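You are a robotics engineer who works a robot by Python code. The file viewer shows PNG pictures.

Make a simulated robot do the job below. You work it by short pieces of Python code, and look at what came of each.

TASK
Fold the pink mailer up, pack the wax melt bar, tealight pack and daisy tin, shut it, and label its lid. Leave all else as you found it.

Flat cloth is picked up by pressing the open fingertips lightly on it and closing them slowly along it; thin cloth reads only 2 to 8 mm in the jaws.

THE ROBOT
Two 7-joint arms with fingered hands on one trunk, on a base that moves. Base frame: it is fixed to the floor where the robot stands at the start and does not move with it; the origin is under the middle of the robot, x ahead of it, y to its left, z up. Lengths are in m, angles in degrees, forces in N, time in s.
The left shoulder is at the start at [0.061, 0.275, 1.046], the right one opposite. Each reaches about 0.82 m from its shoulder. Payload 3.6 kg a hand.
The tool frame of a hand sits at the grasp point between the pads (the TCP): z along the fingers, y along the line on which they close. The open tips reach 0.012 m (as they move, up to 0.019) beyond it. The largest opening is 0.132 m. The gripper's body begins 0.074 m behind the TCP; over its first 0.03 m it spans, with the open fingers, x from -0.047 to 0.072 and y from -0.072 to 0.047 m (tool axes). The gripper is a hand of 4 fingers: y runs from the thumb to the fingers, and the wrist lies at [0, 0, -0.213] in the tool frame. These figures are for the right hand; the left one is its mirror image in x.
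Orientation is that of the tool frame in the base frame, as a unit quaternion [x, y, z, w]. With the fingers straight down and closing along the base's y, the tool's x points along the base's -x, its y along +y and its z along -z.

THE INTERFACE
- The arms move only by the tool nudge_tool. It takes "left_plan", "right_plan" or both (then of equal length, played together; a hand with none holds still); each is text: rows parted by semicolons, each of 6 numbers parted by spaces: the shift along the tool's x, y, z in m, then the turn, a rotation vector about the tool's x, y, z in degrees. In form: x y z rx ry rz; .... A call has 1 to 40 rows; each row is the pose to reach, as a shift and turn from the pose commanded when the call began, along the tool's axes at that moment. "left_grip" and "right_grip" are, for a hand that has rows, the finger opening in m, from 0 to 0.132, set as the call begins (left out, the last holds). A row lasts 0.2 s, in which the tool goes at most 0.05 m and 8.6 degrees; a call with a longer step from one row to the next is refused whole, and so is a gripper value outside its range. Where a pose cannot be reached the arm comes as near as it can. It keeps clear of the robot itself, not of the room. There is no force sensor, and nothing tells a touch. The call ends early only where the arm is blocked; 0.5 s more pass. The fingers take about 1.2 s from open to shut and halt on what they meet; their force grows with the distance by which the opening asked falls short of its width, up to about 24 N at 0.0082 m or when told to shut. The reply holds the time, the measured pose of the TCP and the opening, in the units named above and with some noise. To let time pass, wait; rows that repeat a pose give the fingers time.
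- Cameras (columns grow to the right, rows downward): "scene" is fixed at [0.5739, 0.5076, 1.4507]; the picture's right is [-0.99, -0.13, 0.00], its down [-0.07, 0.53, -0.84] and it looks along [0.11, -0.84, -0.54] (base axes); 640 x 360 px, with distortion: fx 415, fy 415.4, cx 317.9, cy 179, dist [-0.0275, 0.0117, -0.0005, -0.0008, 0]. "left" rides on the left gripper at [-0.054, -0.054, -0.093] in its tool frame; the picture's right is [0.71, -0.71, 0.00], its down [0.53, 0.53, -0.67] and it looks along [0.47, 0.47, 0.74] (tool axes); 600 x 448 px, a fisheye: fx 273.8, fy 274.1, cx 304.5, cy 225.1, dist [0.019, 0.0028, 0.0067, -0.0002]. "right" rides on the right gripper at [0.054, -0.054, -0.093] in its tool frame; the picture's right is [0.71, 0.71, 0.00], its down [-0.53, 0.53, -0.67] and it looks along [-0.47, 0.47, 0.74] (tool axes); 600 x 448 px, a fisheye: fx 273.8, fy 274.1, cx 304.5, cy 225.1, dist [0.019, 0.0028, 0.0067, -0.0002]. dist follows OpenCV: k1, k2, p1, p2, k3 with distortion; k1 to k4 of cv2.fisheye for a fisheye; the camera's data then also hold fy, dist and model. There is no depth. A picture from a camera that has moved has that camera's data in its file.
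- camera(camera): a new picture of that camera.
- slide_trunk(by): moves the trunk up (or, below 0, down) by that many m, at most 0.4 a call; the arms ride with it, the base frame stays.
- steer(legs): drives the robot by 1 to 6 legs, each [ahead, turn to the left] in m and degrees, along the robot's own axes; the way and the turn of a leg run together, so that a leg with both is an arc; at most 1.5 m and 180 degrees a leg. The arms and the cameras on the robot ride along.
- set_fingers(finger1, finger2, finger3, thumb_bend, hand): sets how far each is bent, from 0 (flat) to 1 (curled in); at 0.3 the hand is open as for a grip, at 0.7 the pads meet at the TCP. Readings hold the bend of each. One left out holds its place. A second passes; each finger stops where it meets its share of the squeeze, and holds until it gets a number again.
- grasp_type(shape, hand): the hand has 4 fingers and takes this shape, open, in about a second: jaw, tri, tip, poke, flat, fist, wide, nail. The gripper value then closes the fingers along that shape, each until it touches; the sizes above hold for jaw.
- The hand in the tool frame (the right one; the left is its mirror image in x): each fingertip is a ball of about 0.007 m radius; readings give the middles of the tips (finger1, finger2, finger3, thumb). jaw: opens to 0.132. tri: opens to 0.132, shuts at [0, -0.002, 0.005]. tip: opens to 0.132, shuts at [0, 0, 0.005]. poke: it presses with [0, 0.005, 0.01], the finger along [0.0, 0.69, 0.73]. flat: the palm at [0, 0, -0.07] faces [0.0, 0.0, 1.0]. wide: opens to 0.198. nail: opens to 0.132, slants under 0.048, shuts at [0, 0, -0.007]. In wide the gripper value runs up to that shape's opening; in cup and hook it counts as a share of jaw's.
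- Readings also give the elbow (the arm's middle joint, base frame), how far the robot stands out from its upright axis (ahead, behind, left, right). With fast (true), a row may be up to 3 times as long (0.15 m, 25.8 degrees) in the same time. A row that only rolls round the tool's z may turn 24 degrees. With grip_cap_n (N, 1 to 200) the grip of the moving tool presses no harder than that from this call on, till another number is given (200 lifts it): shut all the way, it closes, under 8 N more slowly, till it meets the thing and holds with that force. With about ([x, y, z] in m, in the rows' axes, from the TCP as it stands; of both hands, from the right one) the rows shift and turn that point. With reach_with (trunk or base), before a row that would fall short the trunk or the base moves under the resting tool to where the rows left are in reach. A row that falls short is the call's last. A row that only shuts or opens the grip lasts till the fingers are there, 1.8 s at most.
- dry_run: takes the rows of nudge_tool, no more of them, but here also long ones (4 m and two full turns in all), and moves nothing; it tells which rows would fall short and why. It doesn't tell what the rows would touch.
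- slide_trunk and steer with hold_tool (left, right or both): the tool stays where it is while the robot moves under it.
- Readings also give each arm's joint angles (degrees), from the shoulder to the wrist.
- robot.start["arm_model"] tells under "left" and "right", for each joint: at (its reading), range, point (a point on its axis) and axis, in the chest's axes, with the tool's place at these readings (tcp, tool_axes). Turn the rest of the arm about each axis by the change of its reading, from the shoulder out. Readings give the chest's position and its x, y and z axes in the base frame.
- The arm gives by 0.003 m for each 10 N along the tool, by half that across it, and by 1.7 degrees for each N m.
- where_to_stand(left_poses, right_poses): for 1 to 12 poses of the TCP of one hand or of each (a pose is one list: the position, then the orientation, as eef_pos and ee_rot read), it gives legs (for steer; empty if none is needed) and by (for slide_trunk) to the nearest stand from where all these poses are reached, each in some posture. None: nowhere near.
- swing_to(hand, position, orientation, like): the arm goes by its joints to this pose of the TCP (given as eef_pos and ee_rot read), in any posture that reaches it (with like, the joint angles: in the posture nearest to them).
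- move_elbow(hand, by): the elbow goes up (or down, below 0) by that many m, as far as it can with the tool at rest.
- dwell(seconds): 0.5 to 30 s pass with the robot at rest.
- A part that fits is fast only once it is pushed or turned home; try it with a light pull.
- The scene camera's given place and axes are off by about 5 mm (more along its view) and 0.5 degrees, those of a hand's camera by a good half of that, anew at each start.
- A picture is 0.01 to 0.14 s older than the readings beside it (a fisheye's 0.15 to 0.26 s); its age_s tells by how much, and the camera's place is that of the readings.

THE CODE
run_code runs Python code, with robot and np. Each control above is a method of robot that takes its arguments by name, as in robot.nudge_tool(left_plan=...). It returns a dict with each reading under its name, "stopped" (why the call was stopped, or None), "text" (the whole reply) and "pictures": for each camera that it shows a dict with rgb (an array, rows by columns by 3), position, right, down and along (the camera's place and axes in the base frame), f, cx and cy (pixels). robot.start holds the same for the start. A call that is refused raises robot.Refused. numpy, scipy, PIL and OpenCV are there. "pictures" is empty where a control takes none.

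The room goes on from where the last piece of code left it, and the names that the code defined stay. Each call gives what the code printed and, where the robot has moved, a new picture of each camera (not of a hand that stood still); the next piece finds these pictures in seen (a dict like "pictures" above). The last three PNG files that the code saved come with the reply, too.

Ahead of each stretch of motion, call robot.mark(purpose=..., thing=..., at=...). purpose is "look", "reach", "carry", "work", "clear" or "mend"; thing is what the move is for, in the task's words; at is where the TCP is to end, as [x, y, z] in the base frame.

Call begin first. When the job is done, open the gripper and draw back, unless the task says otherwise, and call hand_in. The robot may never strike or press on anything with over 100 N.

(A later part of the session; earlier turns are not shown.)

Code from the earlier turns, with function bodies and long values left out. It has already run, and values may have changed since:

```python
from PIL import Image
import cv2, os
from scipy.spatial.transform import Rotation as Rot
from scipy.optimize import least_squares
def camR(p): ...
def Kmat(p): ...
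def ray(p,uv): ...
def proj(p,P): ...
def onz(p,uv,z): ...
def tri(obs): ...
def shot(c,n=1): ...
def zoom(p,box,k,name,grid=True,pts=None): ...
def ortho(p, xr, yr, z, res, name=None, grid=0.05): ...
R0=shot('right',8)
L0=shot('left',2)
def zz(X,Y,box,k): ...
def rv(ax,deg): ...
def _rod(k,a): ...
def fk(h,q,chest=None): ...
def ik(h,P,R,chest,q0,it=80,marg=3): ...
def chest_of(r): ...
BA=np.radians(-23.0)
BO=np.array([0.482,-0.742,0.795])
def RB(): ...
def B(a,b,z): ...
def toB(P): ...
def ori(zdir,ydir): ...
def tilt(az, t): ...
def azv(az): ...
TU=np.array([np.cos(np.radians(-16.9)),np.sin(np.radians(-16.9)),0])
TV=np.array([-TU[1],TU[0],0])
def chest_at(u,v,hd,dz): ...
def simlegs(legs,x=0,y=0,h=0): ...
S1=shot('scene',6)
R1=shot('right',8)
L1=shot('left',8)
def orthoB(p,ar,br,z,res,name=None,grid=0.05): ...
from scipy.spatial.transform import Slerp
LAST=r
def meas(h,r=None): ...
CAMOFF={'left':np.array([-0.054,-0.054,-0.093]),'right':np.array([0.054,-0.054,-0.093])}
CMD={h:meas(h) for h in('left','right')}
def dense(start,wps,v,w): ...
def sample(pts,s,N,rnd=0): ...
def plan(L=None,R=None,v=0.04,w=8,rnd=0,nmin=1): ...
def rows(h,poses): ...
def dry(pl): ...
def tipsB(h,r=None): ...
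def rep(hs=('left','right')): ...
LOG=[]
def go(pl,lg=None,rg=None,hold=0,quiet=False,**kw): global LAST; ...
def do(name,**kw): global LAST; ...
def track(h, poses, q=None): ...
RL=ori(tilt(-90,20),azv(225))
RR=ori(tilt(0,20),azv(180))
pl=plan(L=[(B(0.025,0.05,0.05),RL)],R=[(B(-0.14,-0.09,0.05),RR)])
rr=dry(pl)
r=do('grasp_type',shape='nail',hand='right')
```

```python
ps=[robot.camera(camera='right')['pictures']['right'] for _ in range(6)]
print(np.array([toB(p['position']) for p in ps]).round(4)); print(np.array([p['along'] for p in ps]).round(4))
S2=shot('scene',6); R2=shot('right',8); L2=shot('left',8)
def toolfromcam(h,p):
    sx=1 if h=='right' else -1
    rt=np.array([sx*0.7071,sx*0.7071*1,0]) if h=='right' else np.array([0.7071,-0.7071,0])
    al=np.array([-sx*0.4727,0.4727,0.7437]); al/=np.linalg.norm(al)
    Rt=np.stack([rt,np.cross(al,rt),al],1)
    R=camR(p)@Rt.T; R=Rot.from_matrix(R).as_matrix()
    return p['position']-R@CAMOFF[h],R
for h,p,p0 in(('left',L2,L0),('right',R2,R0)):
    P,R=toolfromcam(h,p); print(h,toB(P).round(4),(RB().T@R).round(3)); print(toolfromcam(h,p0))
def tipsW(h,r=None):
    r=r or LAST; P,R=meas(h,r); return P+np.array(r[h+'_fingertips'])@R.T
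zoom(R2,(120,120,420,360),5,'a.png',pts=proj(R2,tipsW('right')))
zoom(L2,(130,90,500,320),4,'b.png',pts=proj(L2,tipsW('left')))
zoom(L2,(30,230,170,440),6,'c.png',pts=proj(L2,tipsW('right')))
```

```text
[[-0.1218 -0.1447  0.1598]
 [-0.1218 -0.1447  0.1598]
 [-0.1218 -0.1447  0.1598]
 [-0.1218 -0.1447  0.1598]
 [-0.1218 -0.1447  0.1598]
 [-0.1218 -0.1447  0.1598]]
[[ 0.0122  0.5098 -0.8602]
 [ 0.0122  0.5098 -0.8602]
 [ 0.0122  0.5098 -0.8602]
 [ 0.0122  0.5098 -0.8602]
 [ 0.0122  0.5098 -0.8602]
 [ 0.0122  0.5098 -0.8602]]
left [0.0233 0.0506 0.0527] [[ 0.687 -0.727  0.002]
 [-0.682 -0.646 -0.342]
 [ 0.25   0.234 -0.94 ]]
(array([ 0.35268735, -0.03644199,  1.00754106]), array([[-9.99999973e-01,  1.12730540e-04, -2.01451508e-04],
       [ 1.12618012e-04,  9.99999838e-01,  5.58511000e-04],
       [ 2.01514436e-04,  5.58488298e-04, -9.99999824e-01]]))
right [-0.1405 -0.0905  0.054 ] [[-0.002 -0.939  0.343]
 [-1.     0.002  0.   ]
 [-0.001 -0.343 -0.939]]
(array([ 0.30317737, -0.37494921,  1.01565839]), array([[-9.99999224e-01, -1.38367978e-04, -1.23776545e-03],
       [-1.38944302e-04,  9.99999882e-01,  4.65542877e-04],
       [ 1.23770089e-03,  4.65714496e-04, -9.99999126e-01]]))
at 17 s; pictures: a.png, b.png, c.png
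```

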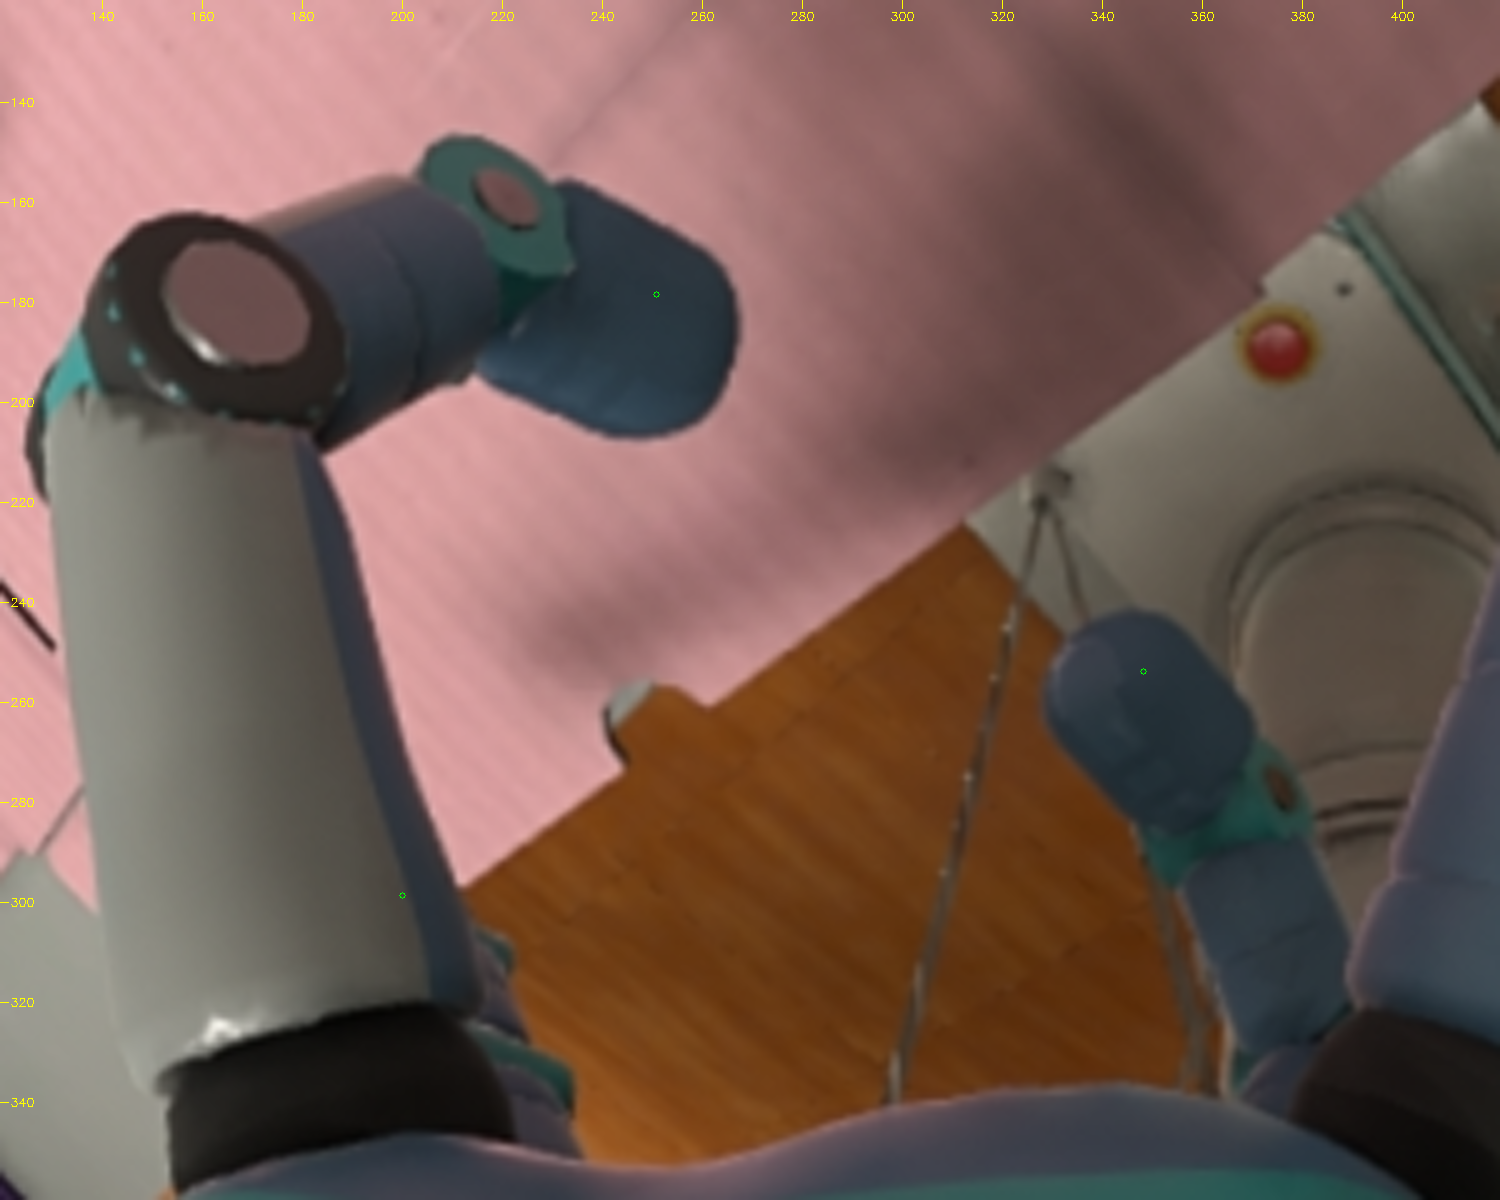

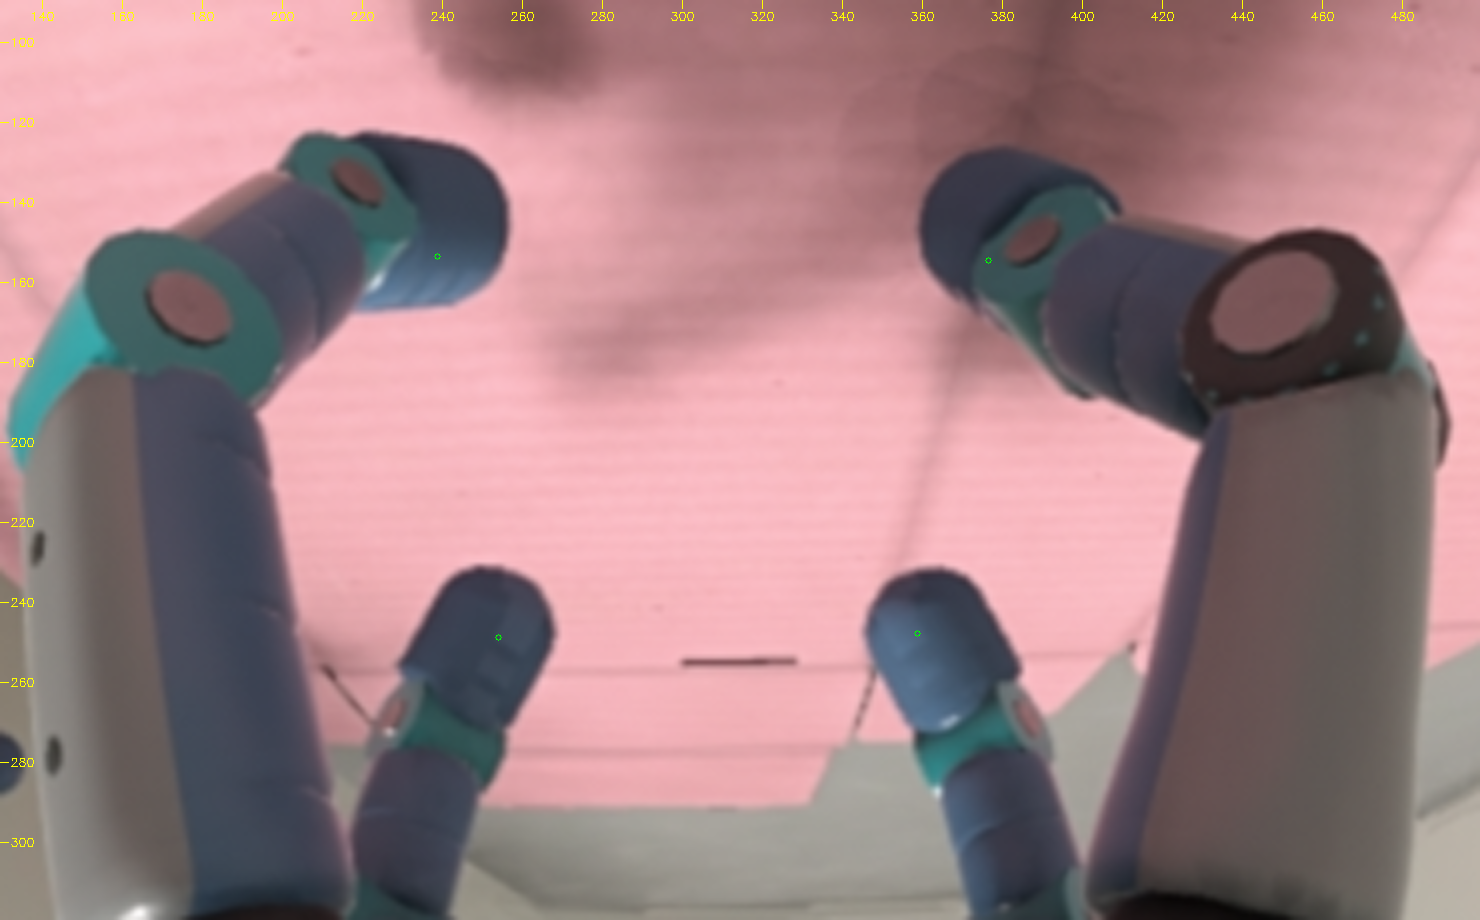

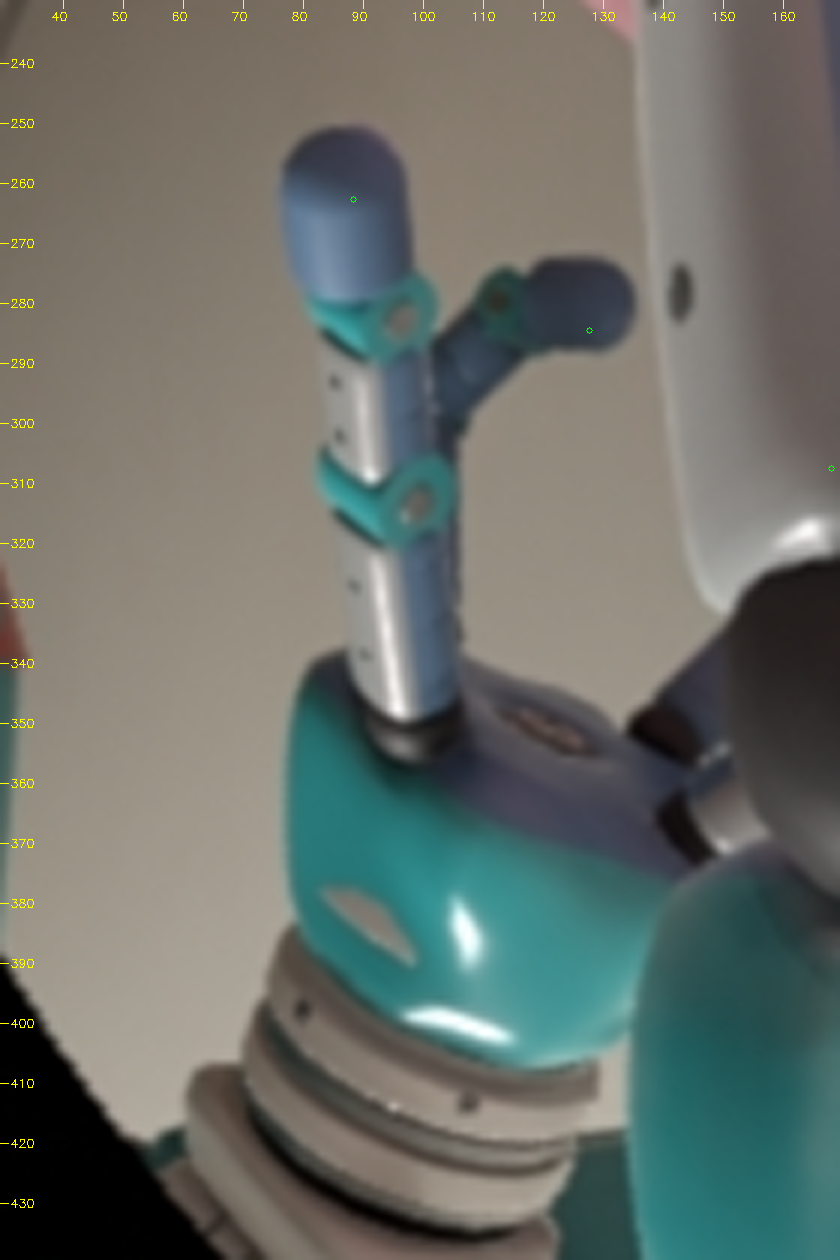

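```python
import re
TIPS={}
def sync(hs=('left','right'),n=8,verbose=True):
    rng=np.random.default_rng(1)
    D={h:[] for h in hs}
    for i in range(n):
        sh=rng.uniform(-.06,.06,3); sh[2]=-abs(sh[2]); ro=rng.uniform(-25,25,3)*[1,1,2]
        row=' '.join('%.5f'%x for x in np.r_[sh,ro])
        for h in hs:
            r=robot.dry_run(**{h+'_plan':row})
            D[h].append((sh,Rot.from_rotvec(np.radians(ro)).as_matrix(),np.array(r[h+' fingertips at the last pose, as now bent (base frame)'])))
    for h in hs:
        P0,R0_=CMD[h]; t0=np.array(LAST[h+'_fingertips'])
        def f(x):
            P=P0+x[:3]; R=R0_@Rot.from_rotvec(x[3:6]).as_matrix(); t=t0+x[6:].reshape(4,3)
            return np.r_[np.concatenate([(P+(sh+t@Rr.T)@R.T-W).ravel() for sh,Rr,W in D[h]]),0.3*x[6:]]
        s=least_squares(f,np.zeros(18)); x=s.x
        CMD[h]=(P0+x[:3],R0_@Rot.from_rotvec(x[3:6]).as_matrix()); TIPS[h]=t0+x[6:].reshape(4,3)
        if verbose: print(h,'sync mm',(x[:3]@RB()*1000).round(1),'deg',np.degrees(x[3:6]).round(2),'rms',np.sqrt(np.mean(s.fun**2)).round(5),'tip corr',np.abs(x[6:]).max().round(4))
sync()
rep()
orthoB(R2,(-0.17,0.1),(-0.22,0.15),0.002,0.00025,'a.png',grid=0.025)
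orthoB(L2,(-0.15,0.15),(-0.2,0.15),0.002,0.00025,'b.png',grid=0.025)
```

```text
left sync mm [-0.9  0.4  3.1] deg [-0.15  0.01 -0.01] rms 0.00025 tip corr 0.0006
right sync mm [-0.7  0.2  2.2] deg [-0.05 -0.11  0.09] rms 0.00024 tip corr 0.0008
t 17.0 stopped None
left B [0.0242 0.0497 0.0527] err mm [ 0.1 -0.7 -0.4] deg 0.3 w 0.0642 jaw bend [0.5, 0.5, 0.5, 0.51] q [ 82.  29. -80.  77. -85.  62. 107.] elbow v -0.190 z 1.105
   tips tool [[-0.0389, 0.0001, 0.0052], [0.0003, 0.0395, 0.005], [0.0389, -0.0004, 0.0049], [0.0002, -0.0394, 0.0041]]
   tips B [[-0.0026, 0.0744, 0.0381], [-0.0043, 0.0223, 0.0573], [0.0512, 0.0218, 0.0578], [0.053, 0.0736, 0.0397]]
right B [-0.1398 -0.0916  0.0544] err mm [ 0.9 -1.9  2.2] deg 0.1 w 0.0464 nail bend [0.08, 0.6, 0.09, 0.49] q [  65.   46.  -74.  136. -129.   94.   99.] elbow v -0.927 z 1.056
   tips tool [[0.0929, 0.0002, -0.007], [-0.0003, 0.0293, -0.0064], [-0.0917, -0.0003, -0.0056], [0.0007, -0.0293, -0.007]]
   tips B [[-0.1425, -0.1845, 0.0608], [-0.1695, -0.0913, 0.0504], [-0.1413, 0.0001, 0.0599], [-0.1147, -0.0924, 0.071]]
at 17 s; pictures: scene, a.png, b.png
```

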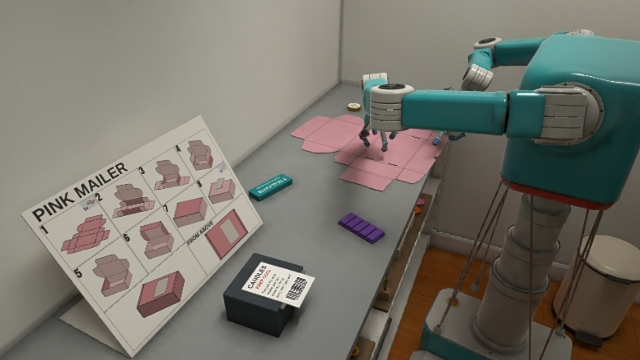

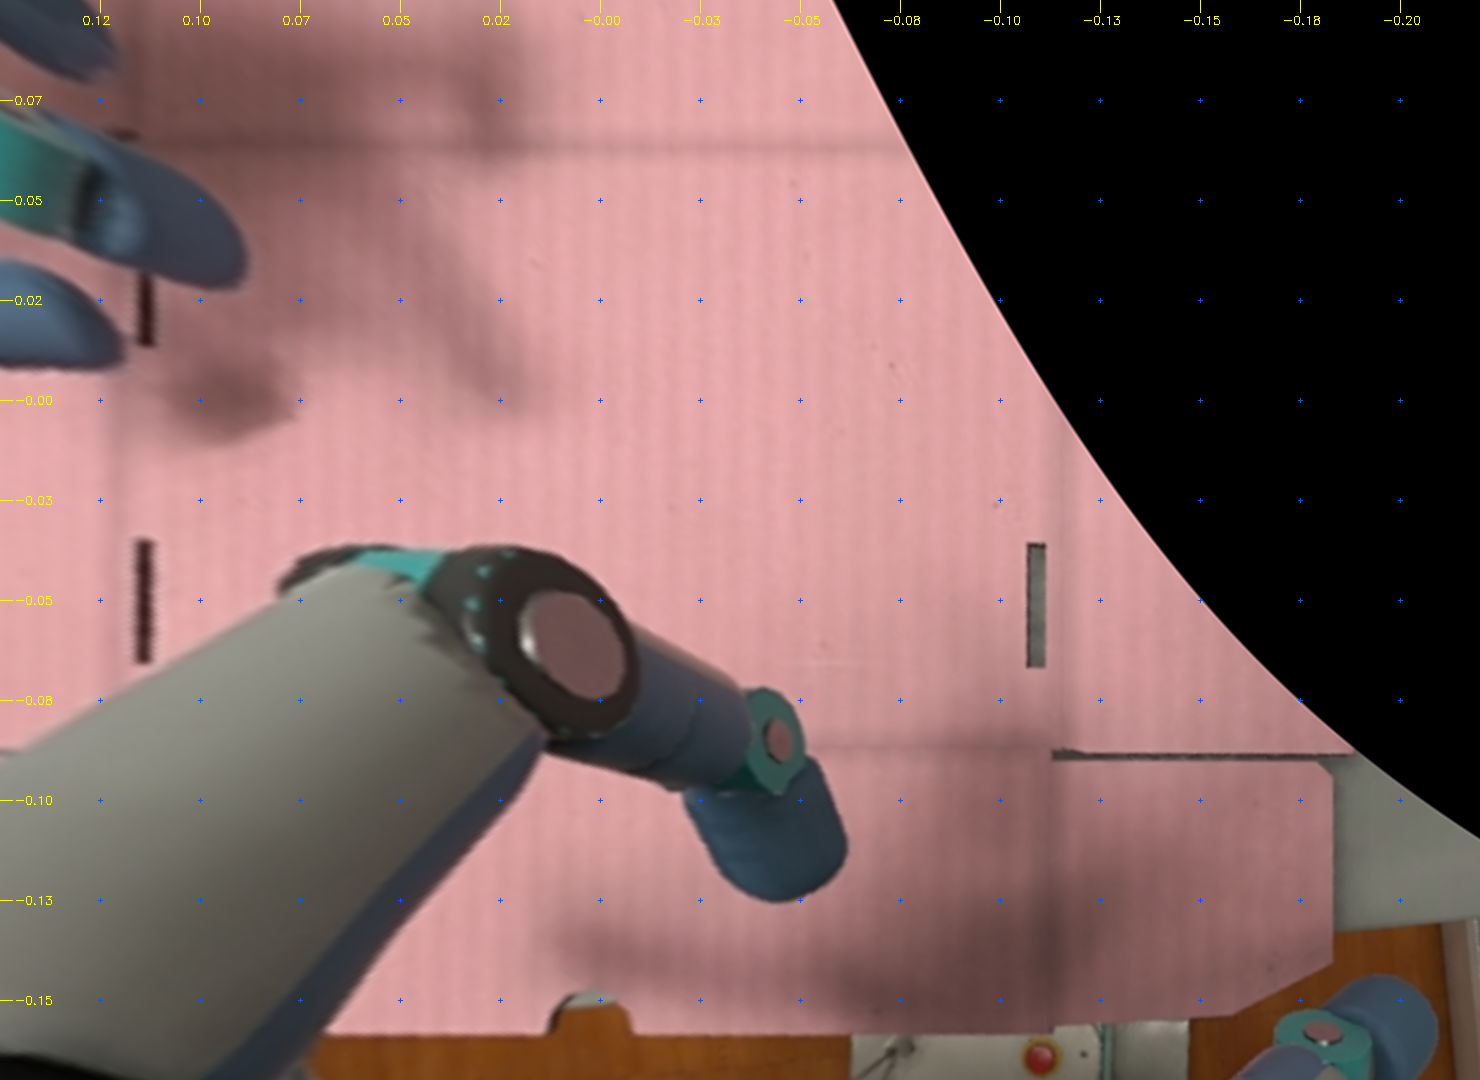

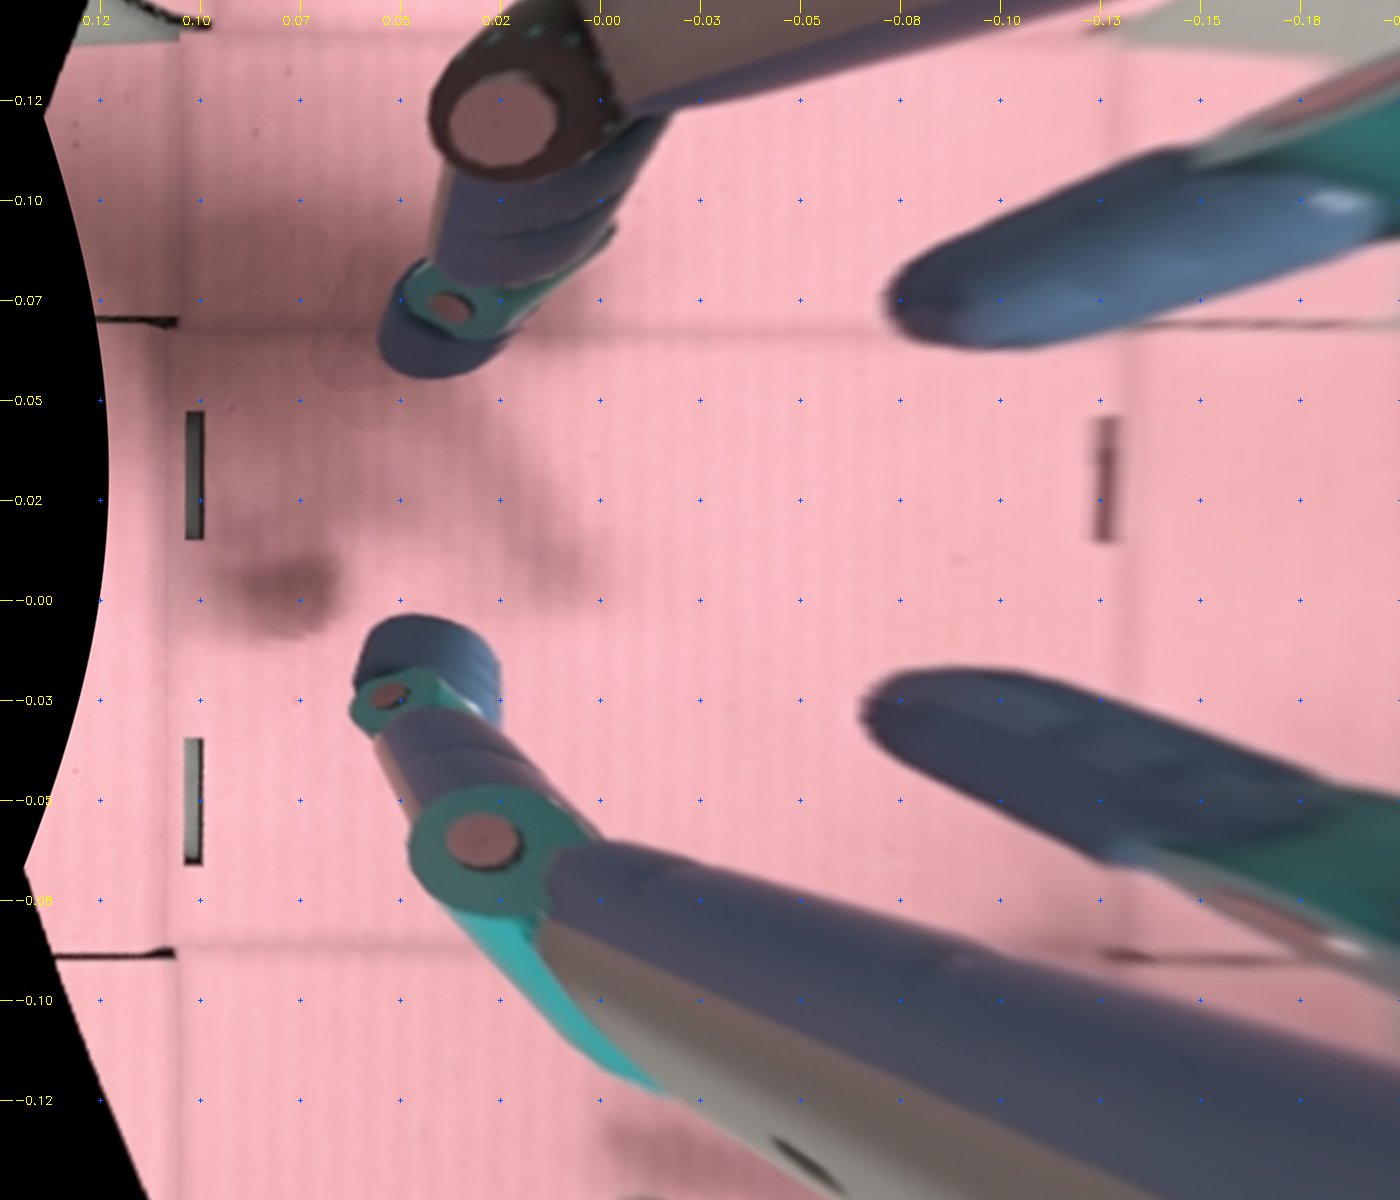

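```python
def o2px(p,x,y,a1,b1,res): return proj(p,B(a1-y*res,b1-x*res,0.002))[0]
# features as functions of the dims
dn=['sb','sa0','sa1','fa','wb','eb','ea','cb','ca','ib','ia','db','da']
d0=np.array([0.110,0.025,0.055,0.147,0.114,0.185,0.129,0.160,0.143,0.266,0.0695,0.170,0.267])
def feat(n,d):
    D=dict(zip(dn,d)); k,sa,sb=n
    t={'s0':(D['sa0'],D['sb']),'s1':(D['sa1'],D['sb']),'sc':((D['sa0']+D['sa1'])/2,D['sb']),'notch':(D['fa'],0),'wc':(D['fa'],D['wb']),'e':(D['ea'],D['eb']),'c':(D['ca'],D['cb']),'i':(D['ia'],D['ib']),'d':(D['da'],D['db'])}[k]
    return np.array([sa*t[0],sb*t[1],0])
OBS={}
def add(name,p,cam,lst,par,sig): OBS[name]=(p,cam,[(n,(o2px(p,x,y,*par) if par else np.array([x,y]))) for n,x,y in lst],sig)
add('R2',R2,'right',[(('s0',-1,-1),1036.5,543),(('s1',-1,-1),1036.5,667.5),(('s0',-1,1),144,539),(('s1',-1,1),144,663),(('s0',1,1),146,346),(('notch',-1,1),590,1034.5),(('wc',-1,-1),1053,1032),(('e',-1,-1),1333,963),(('c',-1,-1),1233,1015)],(0.1,0.15,0.00025),0.6)
add('L2',L2,'left',[(('s1',1,1),194.5,411),(('s0',1,1),194.5,540),(('s0',-1,1),193.5,738),(('s1',-1,1),193.5,865),(('s1',1,-1),1105,415),(('s0',1,-1),1105,543)],(0.15,0.15,0.00025),0.6)
add('L1',L1,'left',[(('s1',1,1),395.5,710),(('s0',1,1),395.5,772),(('s0',-1,1),394.5,868),(('s1',-1,1),394.5,930),(('notch',-1,1),615,1113.5),(('wc',-1,-1),843,1115),(('wc',-1,1),388,1112),(('e',-1,1),247,1076),(('c',-1,1),297,1102),(('e',1,1),251,564),(('c',1,1),301,539)],(0.4,0.3,0.0005),0.6)
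add('R1',R1,'right',[(('s1',1,-1),821,689),(('s0',1,-1),821,752),(('s0',-1,-1),821,849),(('s1',-1,-1),821,912),(('s1',1,1),378,688),(('s0',1,1),378,747),(('s1',-1,1),378,910),(('notch',-1,1),600,1095),(('wc',-1,-1),833,1095),(('e',-1,-1),972,1058),(('c',-1,-1),921,1085),(('e',1,-1),970,544),(('c',1,-1),918,517),(('i',1,-1),1132,663),(('i',-1,-1),1132,940),(('e',1,1),228,540),(('d',1,1),259,266)],(0.4,0.3,0.0005),0.6)
add('R0',R0,'right',[(n,*zz(x,y,(0,0),6)) for n,x,y in[(('sc',1,1),293,689),(('sc',-1,1),448,514),(('i',1,1),580,1178),(('d',1,1),142,1170),(('e',1,1),316,1047),(('e',-1,1),872,570),(('c',-1,1),853,432),(('wc',-1,1),764,243)]],None,0.6)
add('S1',S1,'scene',[(('sc',1,1),384,719),(('sc',-1,1),384,876),(('sc',1,-1),820,718),(('sc',-1,-1),820,876),(('notch',-1,1),603,1091),(('i',1,1),75,660),(('i',-1,1),75,938),(('i',1,-1),1132,658),(('i',-1,-1),1130,932),(('d',1,1),268,275),(('d',1,-1),940,268)],(0.4,0.3,0.0005),0.6)
def corr(p,x):
    q=dict(p); R=camR(p); q['position']=p['position']+R@x[:3]; R=R@Rot.from_rotvec(x[3:6]).as_matrix()
    q['right'],q['down'],q['along']=R.T; return q
cams=['left','right','scene']
# fingertip ball centres picked in the same pictures
TO=[('L2',tipsW('left')[1],zz(490,628,(130,90),4)),('L2',tipsW('left')[2],zz(930,628,(130,90),4)),('L2',tipsW('left')[0],zz(432,222,(130,90),4)),('L2',tipsW('left')[3],zz(997,225,(130,90),4)),
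    ('R2',tipsW('right')[3],zz(635,330,(120,120),5)),('R2',tipsW('right')[1],zz(1122,687,(120,120),5)),('L2',tipsW('right')[2],zz(342,188,(30,230),6)),('L2',tipsW('right')[1],zz(588,304,(30,230),6))]
def res(x,usetips=True,show=False):
    o=[]; pose=x[:4]; d=x[4:17]; cc=x[17:35].reshape(3,6); vv=x[35:].reshape(-1,6); Q={}
    for i,(k,(p,cam,ob,sig)) in enumerate(OBS.items()):
        q=corr(corr(p,vv[i]),cc[cams.index(cam)]); Q[k]=q
        P=np.array([B(*(rv([0,0,1],np.degrees(pose[3]))@feat(n,d)+pose[:3])) for n,_ in ob])
        e=(proj(q,P)-[u for _,u in ob]); o.append(e.ravel()/sig)
        if show: print(k,np.abs(e).max().round(2),np.sqrt((e**2).mean()).round(2))
    if usetips:
        for k,P,uv in TO:
            e=proj(Q[k],P)[0]-uv; o.append(e/3)
            if show: print(k,e.round(1))
    o.append((cc/np.array([[.003]*3+[.006]*3]*2+[[.006]*3+[.009]*3])).ravel()); o.append((vv/([.0008]*3+[.002]*3)).ravel())
    return np.concatenate(o)
for ut in(False,True):
    x0=np.r_[0,0,0.002,0,d0,np.zeros(18+6*len(OBS))]
    s=least_squares(res,x0,args=(ut,),x_scale=0.001); x=s.x; res(x,ut,True)
    sd=np.sqrt(np.diag(np.linalg.inv(s.jac.T@s.jac)))
    print('cost',s.cost,'pose',x[:4].round(4),sd[:4].round(4),dict(zip(dn,x[4:17].round(4))))
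    print((x[17:35].reshape(3,6)*[1000,1000,1000,57.3,57.3,57.3]).round(2)); print((x[35:].reshape(-1,6)*[1000,1000,1000,57.3,57.3,57.3]).round(2))
```

```text
R2 0.46 0.23
L2 0.34 0.19
L1 0.53 0.23
R1 0.61 0.24
R0 0.63 0.25
S1 0.31 0.15
cost 12.778851605261274 pose [-0.0096 -0.006   0.0044 -0.0021] [0.0008 0.0007 0.0019 0.0022] {'sb': np.float64(0.1097), 'sa0': np.float64(0.0239), 'sa1': np.float64(0.0548), 'fa': np.float64(0.1454), 'wb': np.float64(0.1138), 'eb': np.float64(0.1832), 'ea': np.float64(0.1279), 'cb': np.float64(0.1582), 'ca': np.float64(0.1408), 'ib': np.float64(0.2633), 'ia': np.float64(0.0687), 'db': np.float64(0.1672), 'da': np.float64(0.2616)}
[[-0.42 -0.93  0.12 -0.07 -0.09 -0.25]
 [ 1.94 -3.5  -3.82  0.3   0.06  0.06]
 [ 2.58 -2.06  1.49 -0.02  0.37  0.06]]
[[ 0.05 -0.37  0.07  0.02  0.03 -0.03]
 [-0.04 -0.63  0.25  0.04  0.01  0.01]
 [ 0.01  0.56 -0.24 -0.05 -0.02 -0.04]
 [ 0.36  0.22 -0.08 -0.01  0.03  0.03]
 [-0.27 -0.1  -0.27  0.03 -0.05  0.01]
 [ 0.05 -0.04  0.03 -0.    0.02  0.  ]]
R2 0.43 0.24
L2 0.47 0.2
L1 0.57 0.26
R1 0.69 0.25
R0 0.65 0.26
S1 0.3 0.16
L2 [ 3.5 -1.4]
L2 [-1.7 -2.1]
L2 [3.5 3.9]
L2 [-0.7  4.4]
R2 [2.3 3.2]
R2 [-1.6  2. ]
L2 [ 2.7 -1.2]
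L2 [1.  2.4]
cost 21.539590929202756 pose [-0.0099 -0.0069  0.0076 -0.0039] [0.0005 0.0005 0.0007 0.0021] {'sb': np.float64(0.1094), 'sa0': np.float64(0.024), 'sa1': np.float64(0.0549), 'fa': np.float64(0.1453), 'wb': np.float64(0.1135), 'eb': np.float64(0.1829), 'ea': np.float64(0.1278), 'cb': np.float64(0.1579), 'ca': np.float64(0.1407), 'ib': np.float64(0.263), 'ia': np.float64(0.0686), 'db': np.float64(0.167), 'da': np.float64(0.2613)}
[[-0.25  2.33 -0.62  0.11 -0.14 -0.15]
 [ 1.9  -1.82 -6.23  0.35  0.01  0.14]
 [ 2.28 -4.    2.    0.04  0.42  0.12]]
[[ 0.03 -0.43 -0.03  0.05  0.03 -0.02]
 [-0.2  -0.12  0.54  0.01  0.01 -0.01]
 [ 0.18  0.29 -0.59  0.01 -0.02 -0.01]
 [ 0.56  0.29 -0.1  -0.03  0.05  0.04]
 [-0.46  0.01 -0.31  0.02 -0.07 -0.01]
 [ 0.04 -0.07  0.04  0.    0.02  0.01]]
at 17 s; pictures: none, as the robot has not moved
```

```python
CC=dict(zip(cams,x[17:35].reshape(3,6).copy()))
BO=B(x[0],x[1],0); BO[2]=0.800; BA=BA+np.radians(-0.18)
def cshot(c,n=4): return corr(shot(c,n),CC[c])
def cseen(c): return corr(seen[c],CC[c])
def at(tipB,R,off):
    # pose that puts the tool point off at tipB (box frame)
    return (B(*tipB)-R@np.array(off),R)
robot.mark(purpose='reach',thing='pink mailer',at=B(-0.13,-0.097,0.0).tolist())
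r=do('set_fingers',finger1=0,finger3=0,hand='right'); print(r['right_fingertips'])
F2=np.array([0,0.0293,-0.007])
RR=ori(tilt(0,30),azv(180))
Lmid=np.array([-0.0195,-0.0197,0.005])
pl=plan(L=[at((0.036,0.094,0.018),RL,Lmid),at((0.036,0.094,0.0065),RL,Lmid)],R=[at((-0.162,-0.097,0.015),RR,F2),at((-0.159,-0.097,-0.007),RR,F2)],v=0.012,w=4)
dry(pl); track('right',pl['right']);
```

```text
[[0.0986, 0.0003, -0.0124], [-0.0003, 0.0293, -0.0064], [-0.0969, 0.0, -0.0095], [0.0007, -0.0293, -0.007]]
every row is in reach
left fingertips at the last pose, as now bent (base frame): [[0.515, -0.661, 0.807], [0.493, -0.708, 0.825], [0.544, -0.731, 0.826], [0.565, -0.684, 0.807]]
right fingertips at the last pose, as now bent (base frame): [[0.268, -0.871, 0.812], [0.286, -0.771, 0.793], [0.346, -0.691, 0.81], [0.332, -0.791, 0.822]]
right end q [  67.   46.  -93.  137. -150.   89.  109.] max err 0.0 0.0 elbow v min -0.930 end -0.927
at 18 s; pictures: scene, right
```

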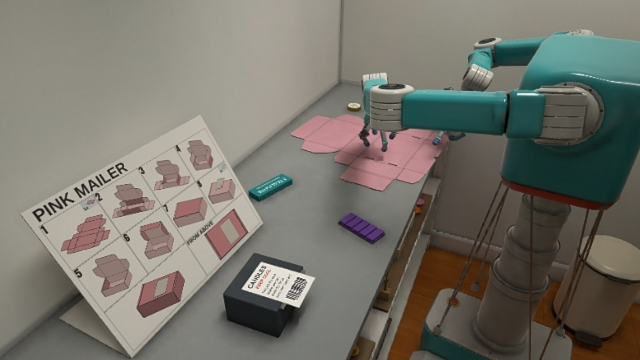

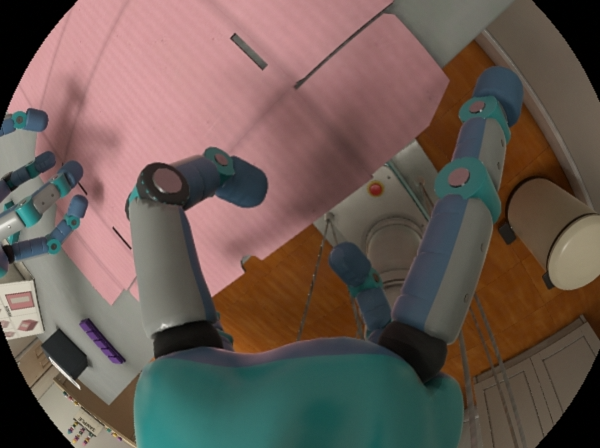

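```python
RR=ori(tilt(0,33),azv(180))
pl=plan(L=[at((0.036,0.094,0.018),RL,Lmid),at((0.036,0.094,0.0065),RL,Lmid)],R=[at((-0.162,-0.097,0.015),RR,F2),at((-0.159,-0.097,-0.006),RR,F2)],v=0.014,w=5)
dry(pl); go(pl);
```

```text
every row is in reach
left fingertips at the last pose, as now bent (base frame): [[0.515, -0.661, 0.807], [0.493, -0.708, 0.825], [0.544, -0.731, 0.826], [0.565, -0.684, 0.807]]
right fingertips at the last pose, as now bent (base frame): [[0.267, -0.871, 0.814], [0.286, -0.771, 0.794], [0.345, -0.691, 0.813], [0.331, -0.79, 0.826]]
t 20.6 stopped None
left B [0.0346 0.0702 0.0255] err mm [-0.5  0.5  4.8] deg 0.3 w 0.0648 jaw bend [0.51, 0.5, 0.5, 0.5] q [ 80.  29. -81.  77. -86.  60. 105.] elbow v -0.182 z 1.086
   tips tool [[-0.0389, 0.0001, 0.0052], [0.0003, 0.0395, 0.005], [0.0389, -0.0004, 0.0049], [0.0002, -0.0394, 0.0041]]
   tips B [[0.0077, 0.0948, 0.0111], [0.0062, 0.0426, 0.0301], [0.0617, 0.0423, 0.0303], [0.0633, 0.0942, 0.0125]]
right B [-0.1286 -0.0974  0.0055] err mm [ 2.  -0.4  1.4] deg 0.1 w 0.0899 fingers bend [0.0, 0.6, 0.0, 0.49] q [  59.   45.  -86.  138. -155.   94.  104.] elbow v -0.931 z 1.017
   tips tool [[0.101, -0.0002, -0.0134], [-0.0003, 0.0293, -0.0064], [-0.0989, -0.0007, -0.0134], [0.0007, -0.0293, -0.007]]
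   tips B [[-0.1355, -0.1984, 0.0168], [-0.1567, -0.0972, -0.0051], [-0.1356, 0.0015, 0.0172], [-0.1079, -0.0981, 0.0273]]
at 21 s; pictures: scene, right, left
```

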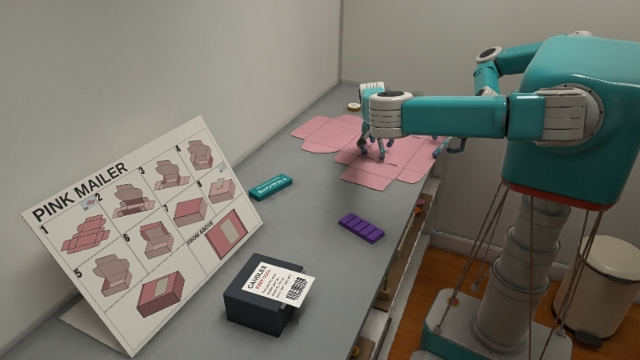

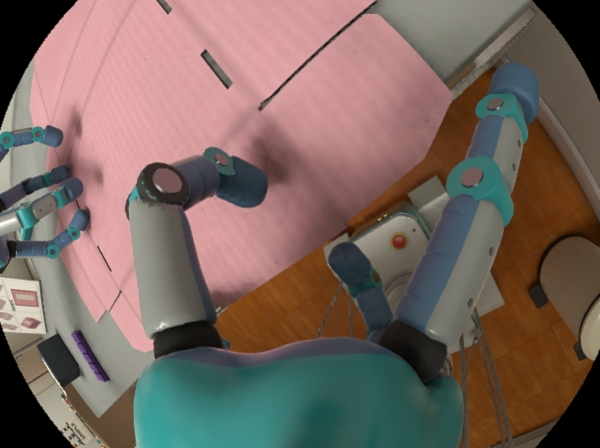

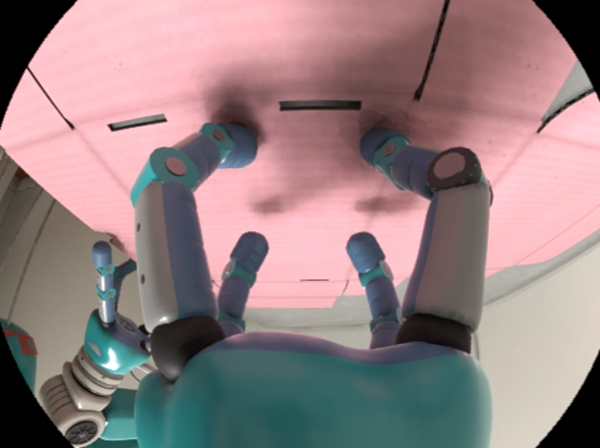

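```python
R3=cshot('right'); L3=cshot('left')
for h,p in(('left',shot('left')),('right',shot('right'))):
    print(h,toB(toolfromcam(h,p)[0]).round(4),toB(CMD[h][0]).round(4))
orthoB(R3,(-0.17,0.03),(-0.22,0.13),0.004,0.00025,'a.png',grid=0.025)
orthoB(L3,(-0.1,0.1),(-0.15,0.15),0.004,0.00025,'b.png',grid=0.025)
zoom(R3,(200,130,420,330),6,'c.png')
```

```text
left [0.0343 0.0697 0.0239] [0.0351 0.0697 0.0207]
right [-0.1299 -0.0962  0.0053] [-0.1306 -0.097   0.0041]
at 21 s; pictures: a.png, b.png, c.png
```

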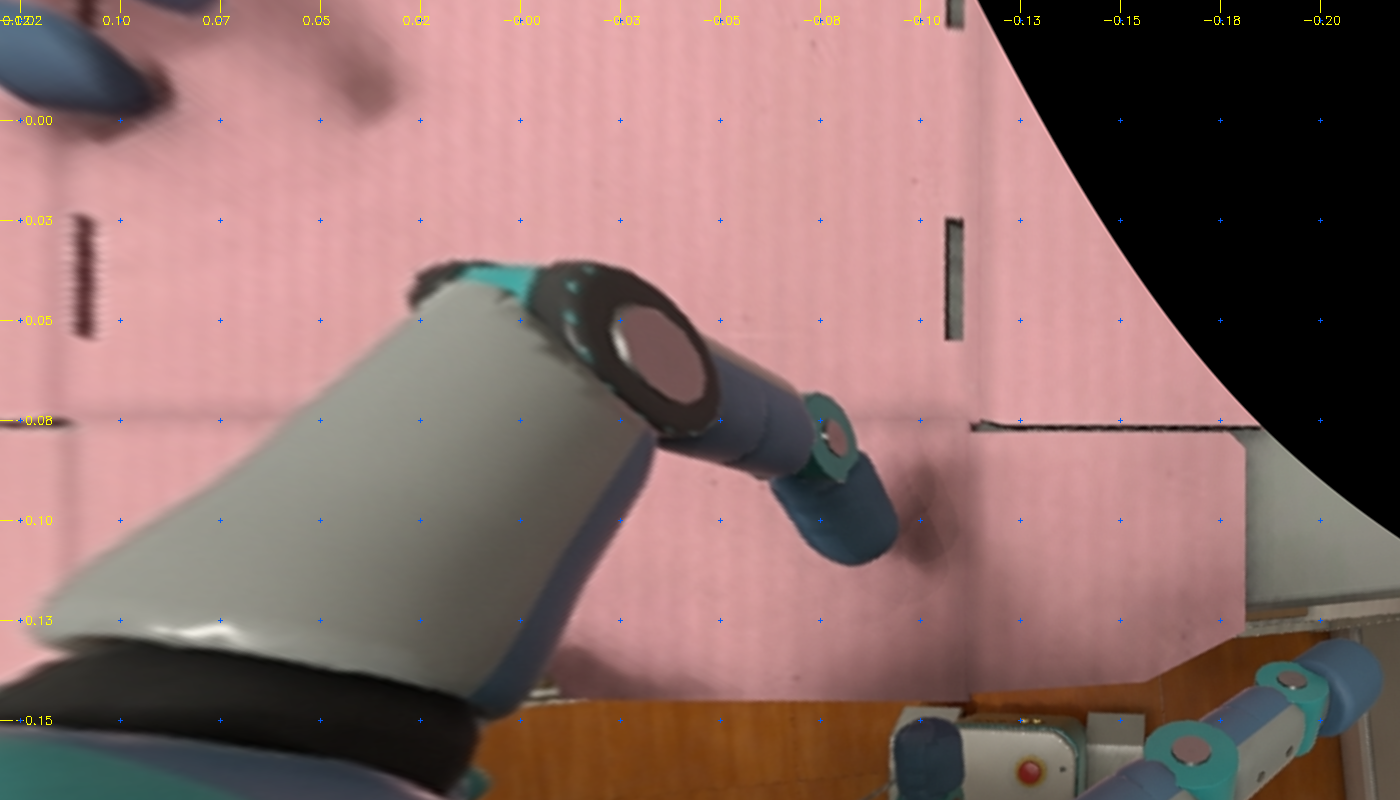

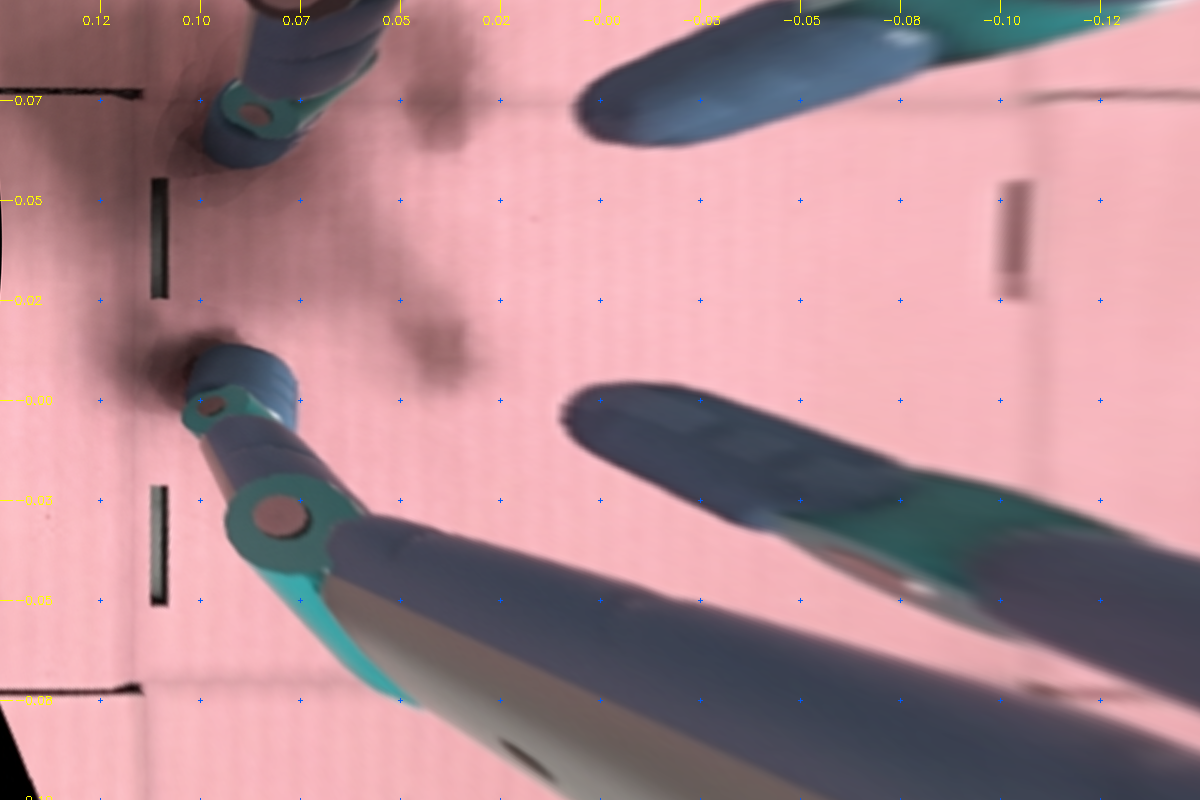

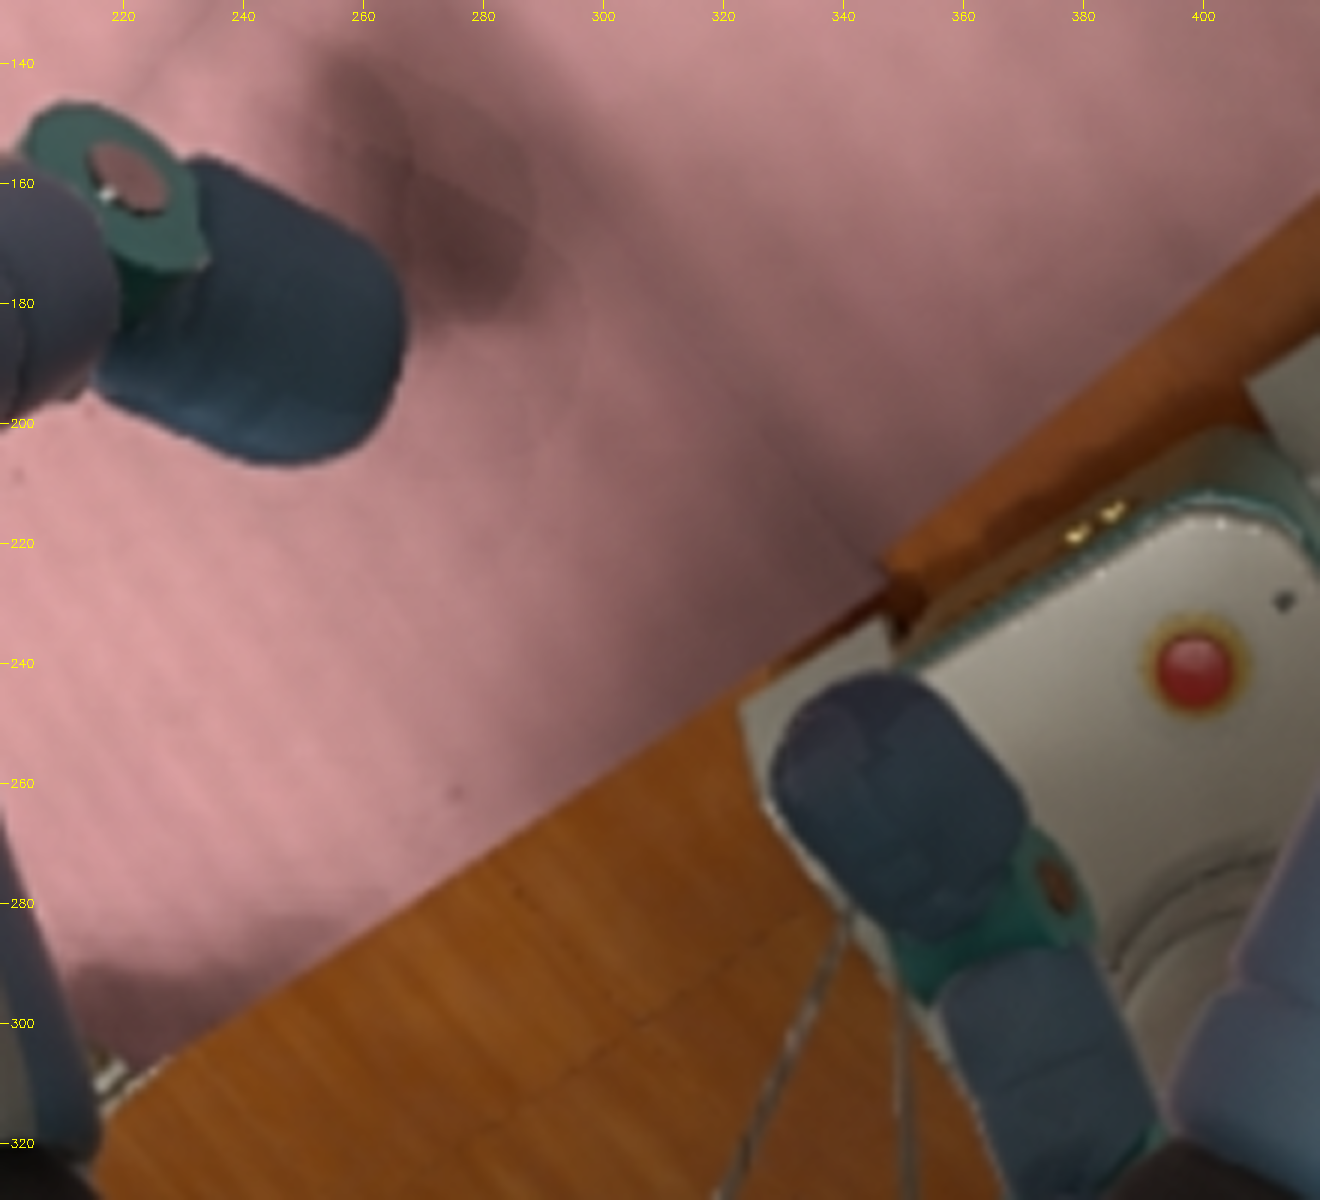

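```python
BO[2]=0.801
def arcF(th,rho=0.062,off=0.0095,b=-0.097):
    t=np.radians(th); return (-0.074-rho*np.cos(t)-off*np.sin(t),b,0.002+rho*np.sin(t)-off*np.cos(t))
wp=[at((-0.143,-0.097,-0.008),RR,F2)]+[at(arcF(th,0.064 if th<30 else 0.061),RR,F2) for th in range(10,121,10)]
pl=plan(R=wp,v=0.014)
back=[at(arcF(100,0.061),RR,F2),at((-0.105,-0.105,0.055),RR,F2),at((-0.125,-0.115,0.048),RR,F2)]
dry(pl); print(len(pl['right']))
robot.mark(purpose='work',thing='pink mailer: front wall',at=wp[-1][0].tolist())
go(pl);
R4=cshot('right'); L4=cshot('left')
```

```text
every row is in reach
right fingertips at the last pose, as now bent (base frame): [[0.364, -0.914, 0.883], [0.385, -0.813, 0.861], [0.443, -0.731, 0.882], [0.429, -0.833, 0.893]]
11
t 23.2 stopped None
right B [-0.0237 -0.0981  0.0687] err mm [-0.3 -1.1 -1. ] deg 0.7 w 0.0894 fingers bend [0.0, 0.56, 0.0, 0.48] q [  70.   49.  -76.  125. -138.   84.   90.] elbow v -0.938 z 1.083
   tips tool [[0.0998, 0.0003, -0.0129], [-0.0003, 0.0344, -0.0062], [-0.0989, -0.0007, -0.0134], [0.0007, -0.0293, -0.007]]
   tips B [[-0.0299, -0.1979, 0.08], [-0.0559, -0.0982, 0.0552], [-0.0315, 0.0008, 0.0797], [-0.0029, -0.0984, 0.0905]]
at 23 s; pictures: scene, right, left
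```

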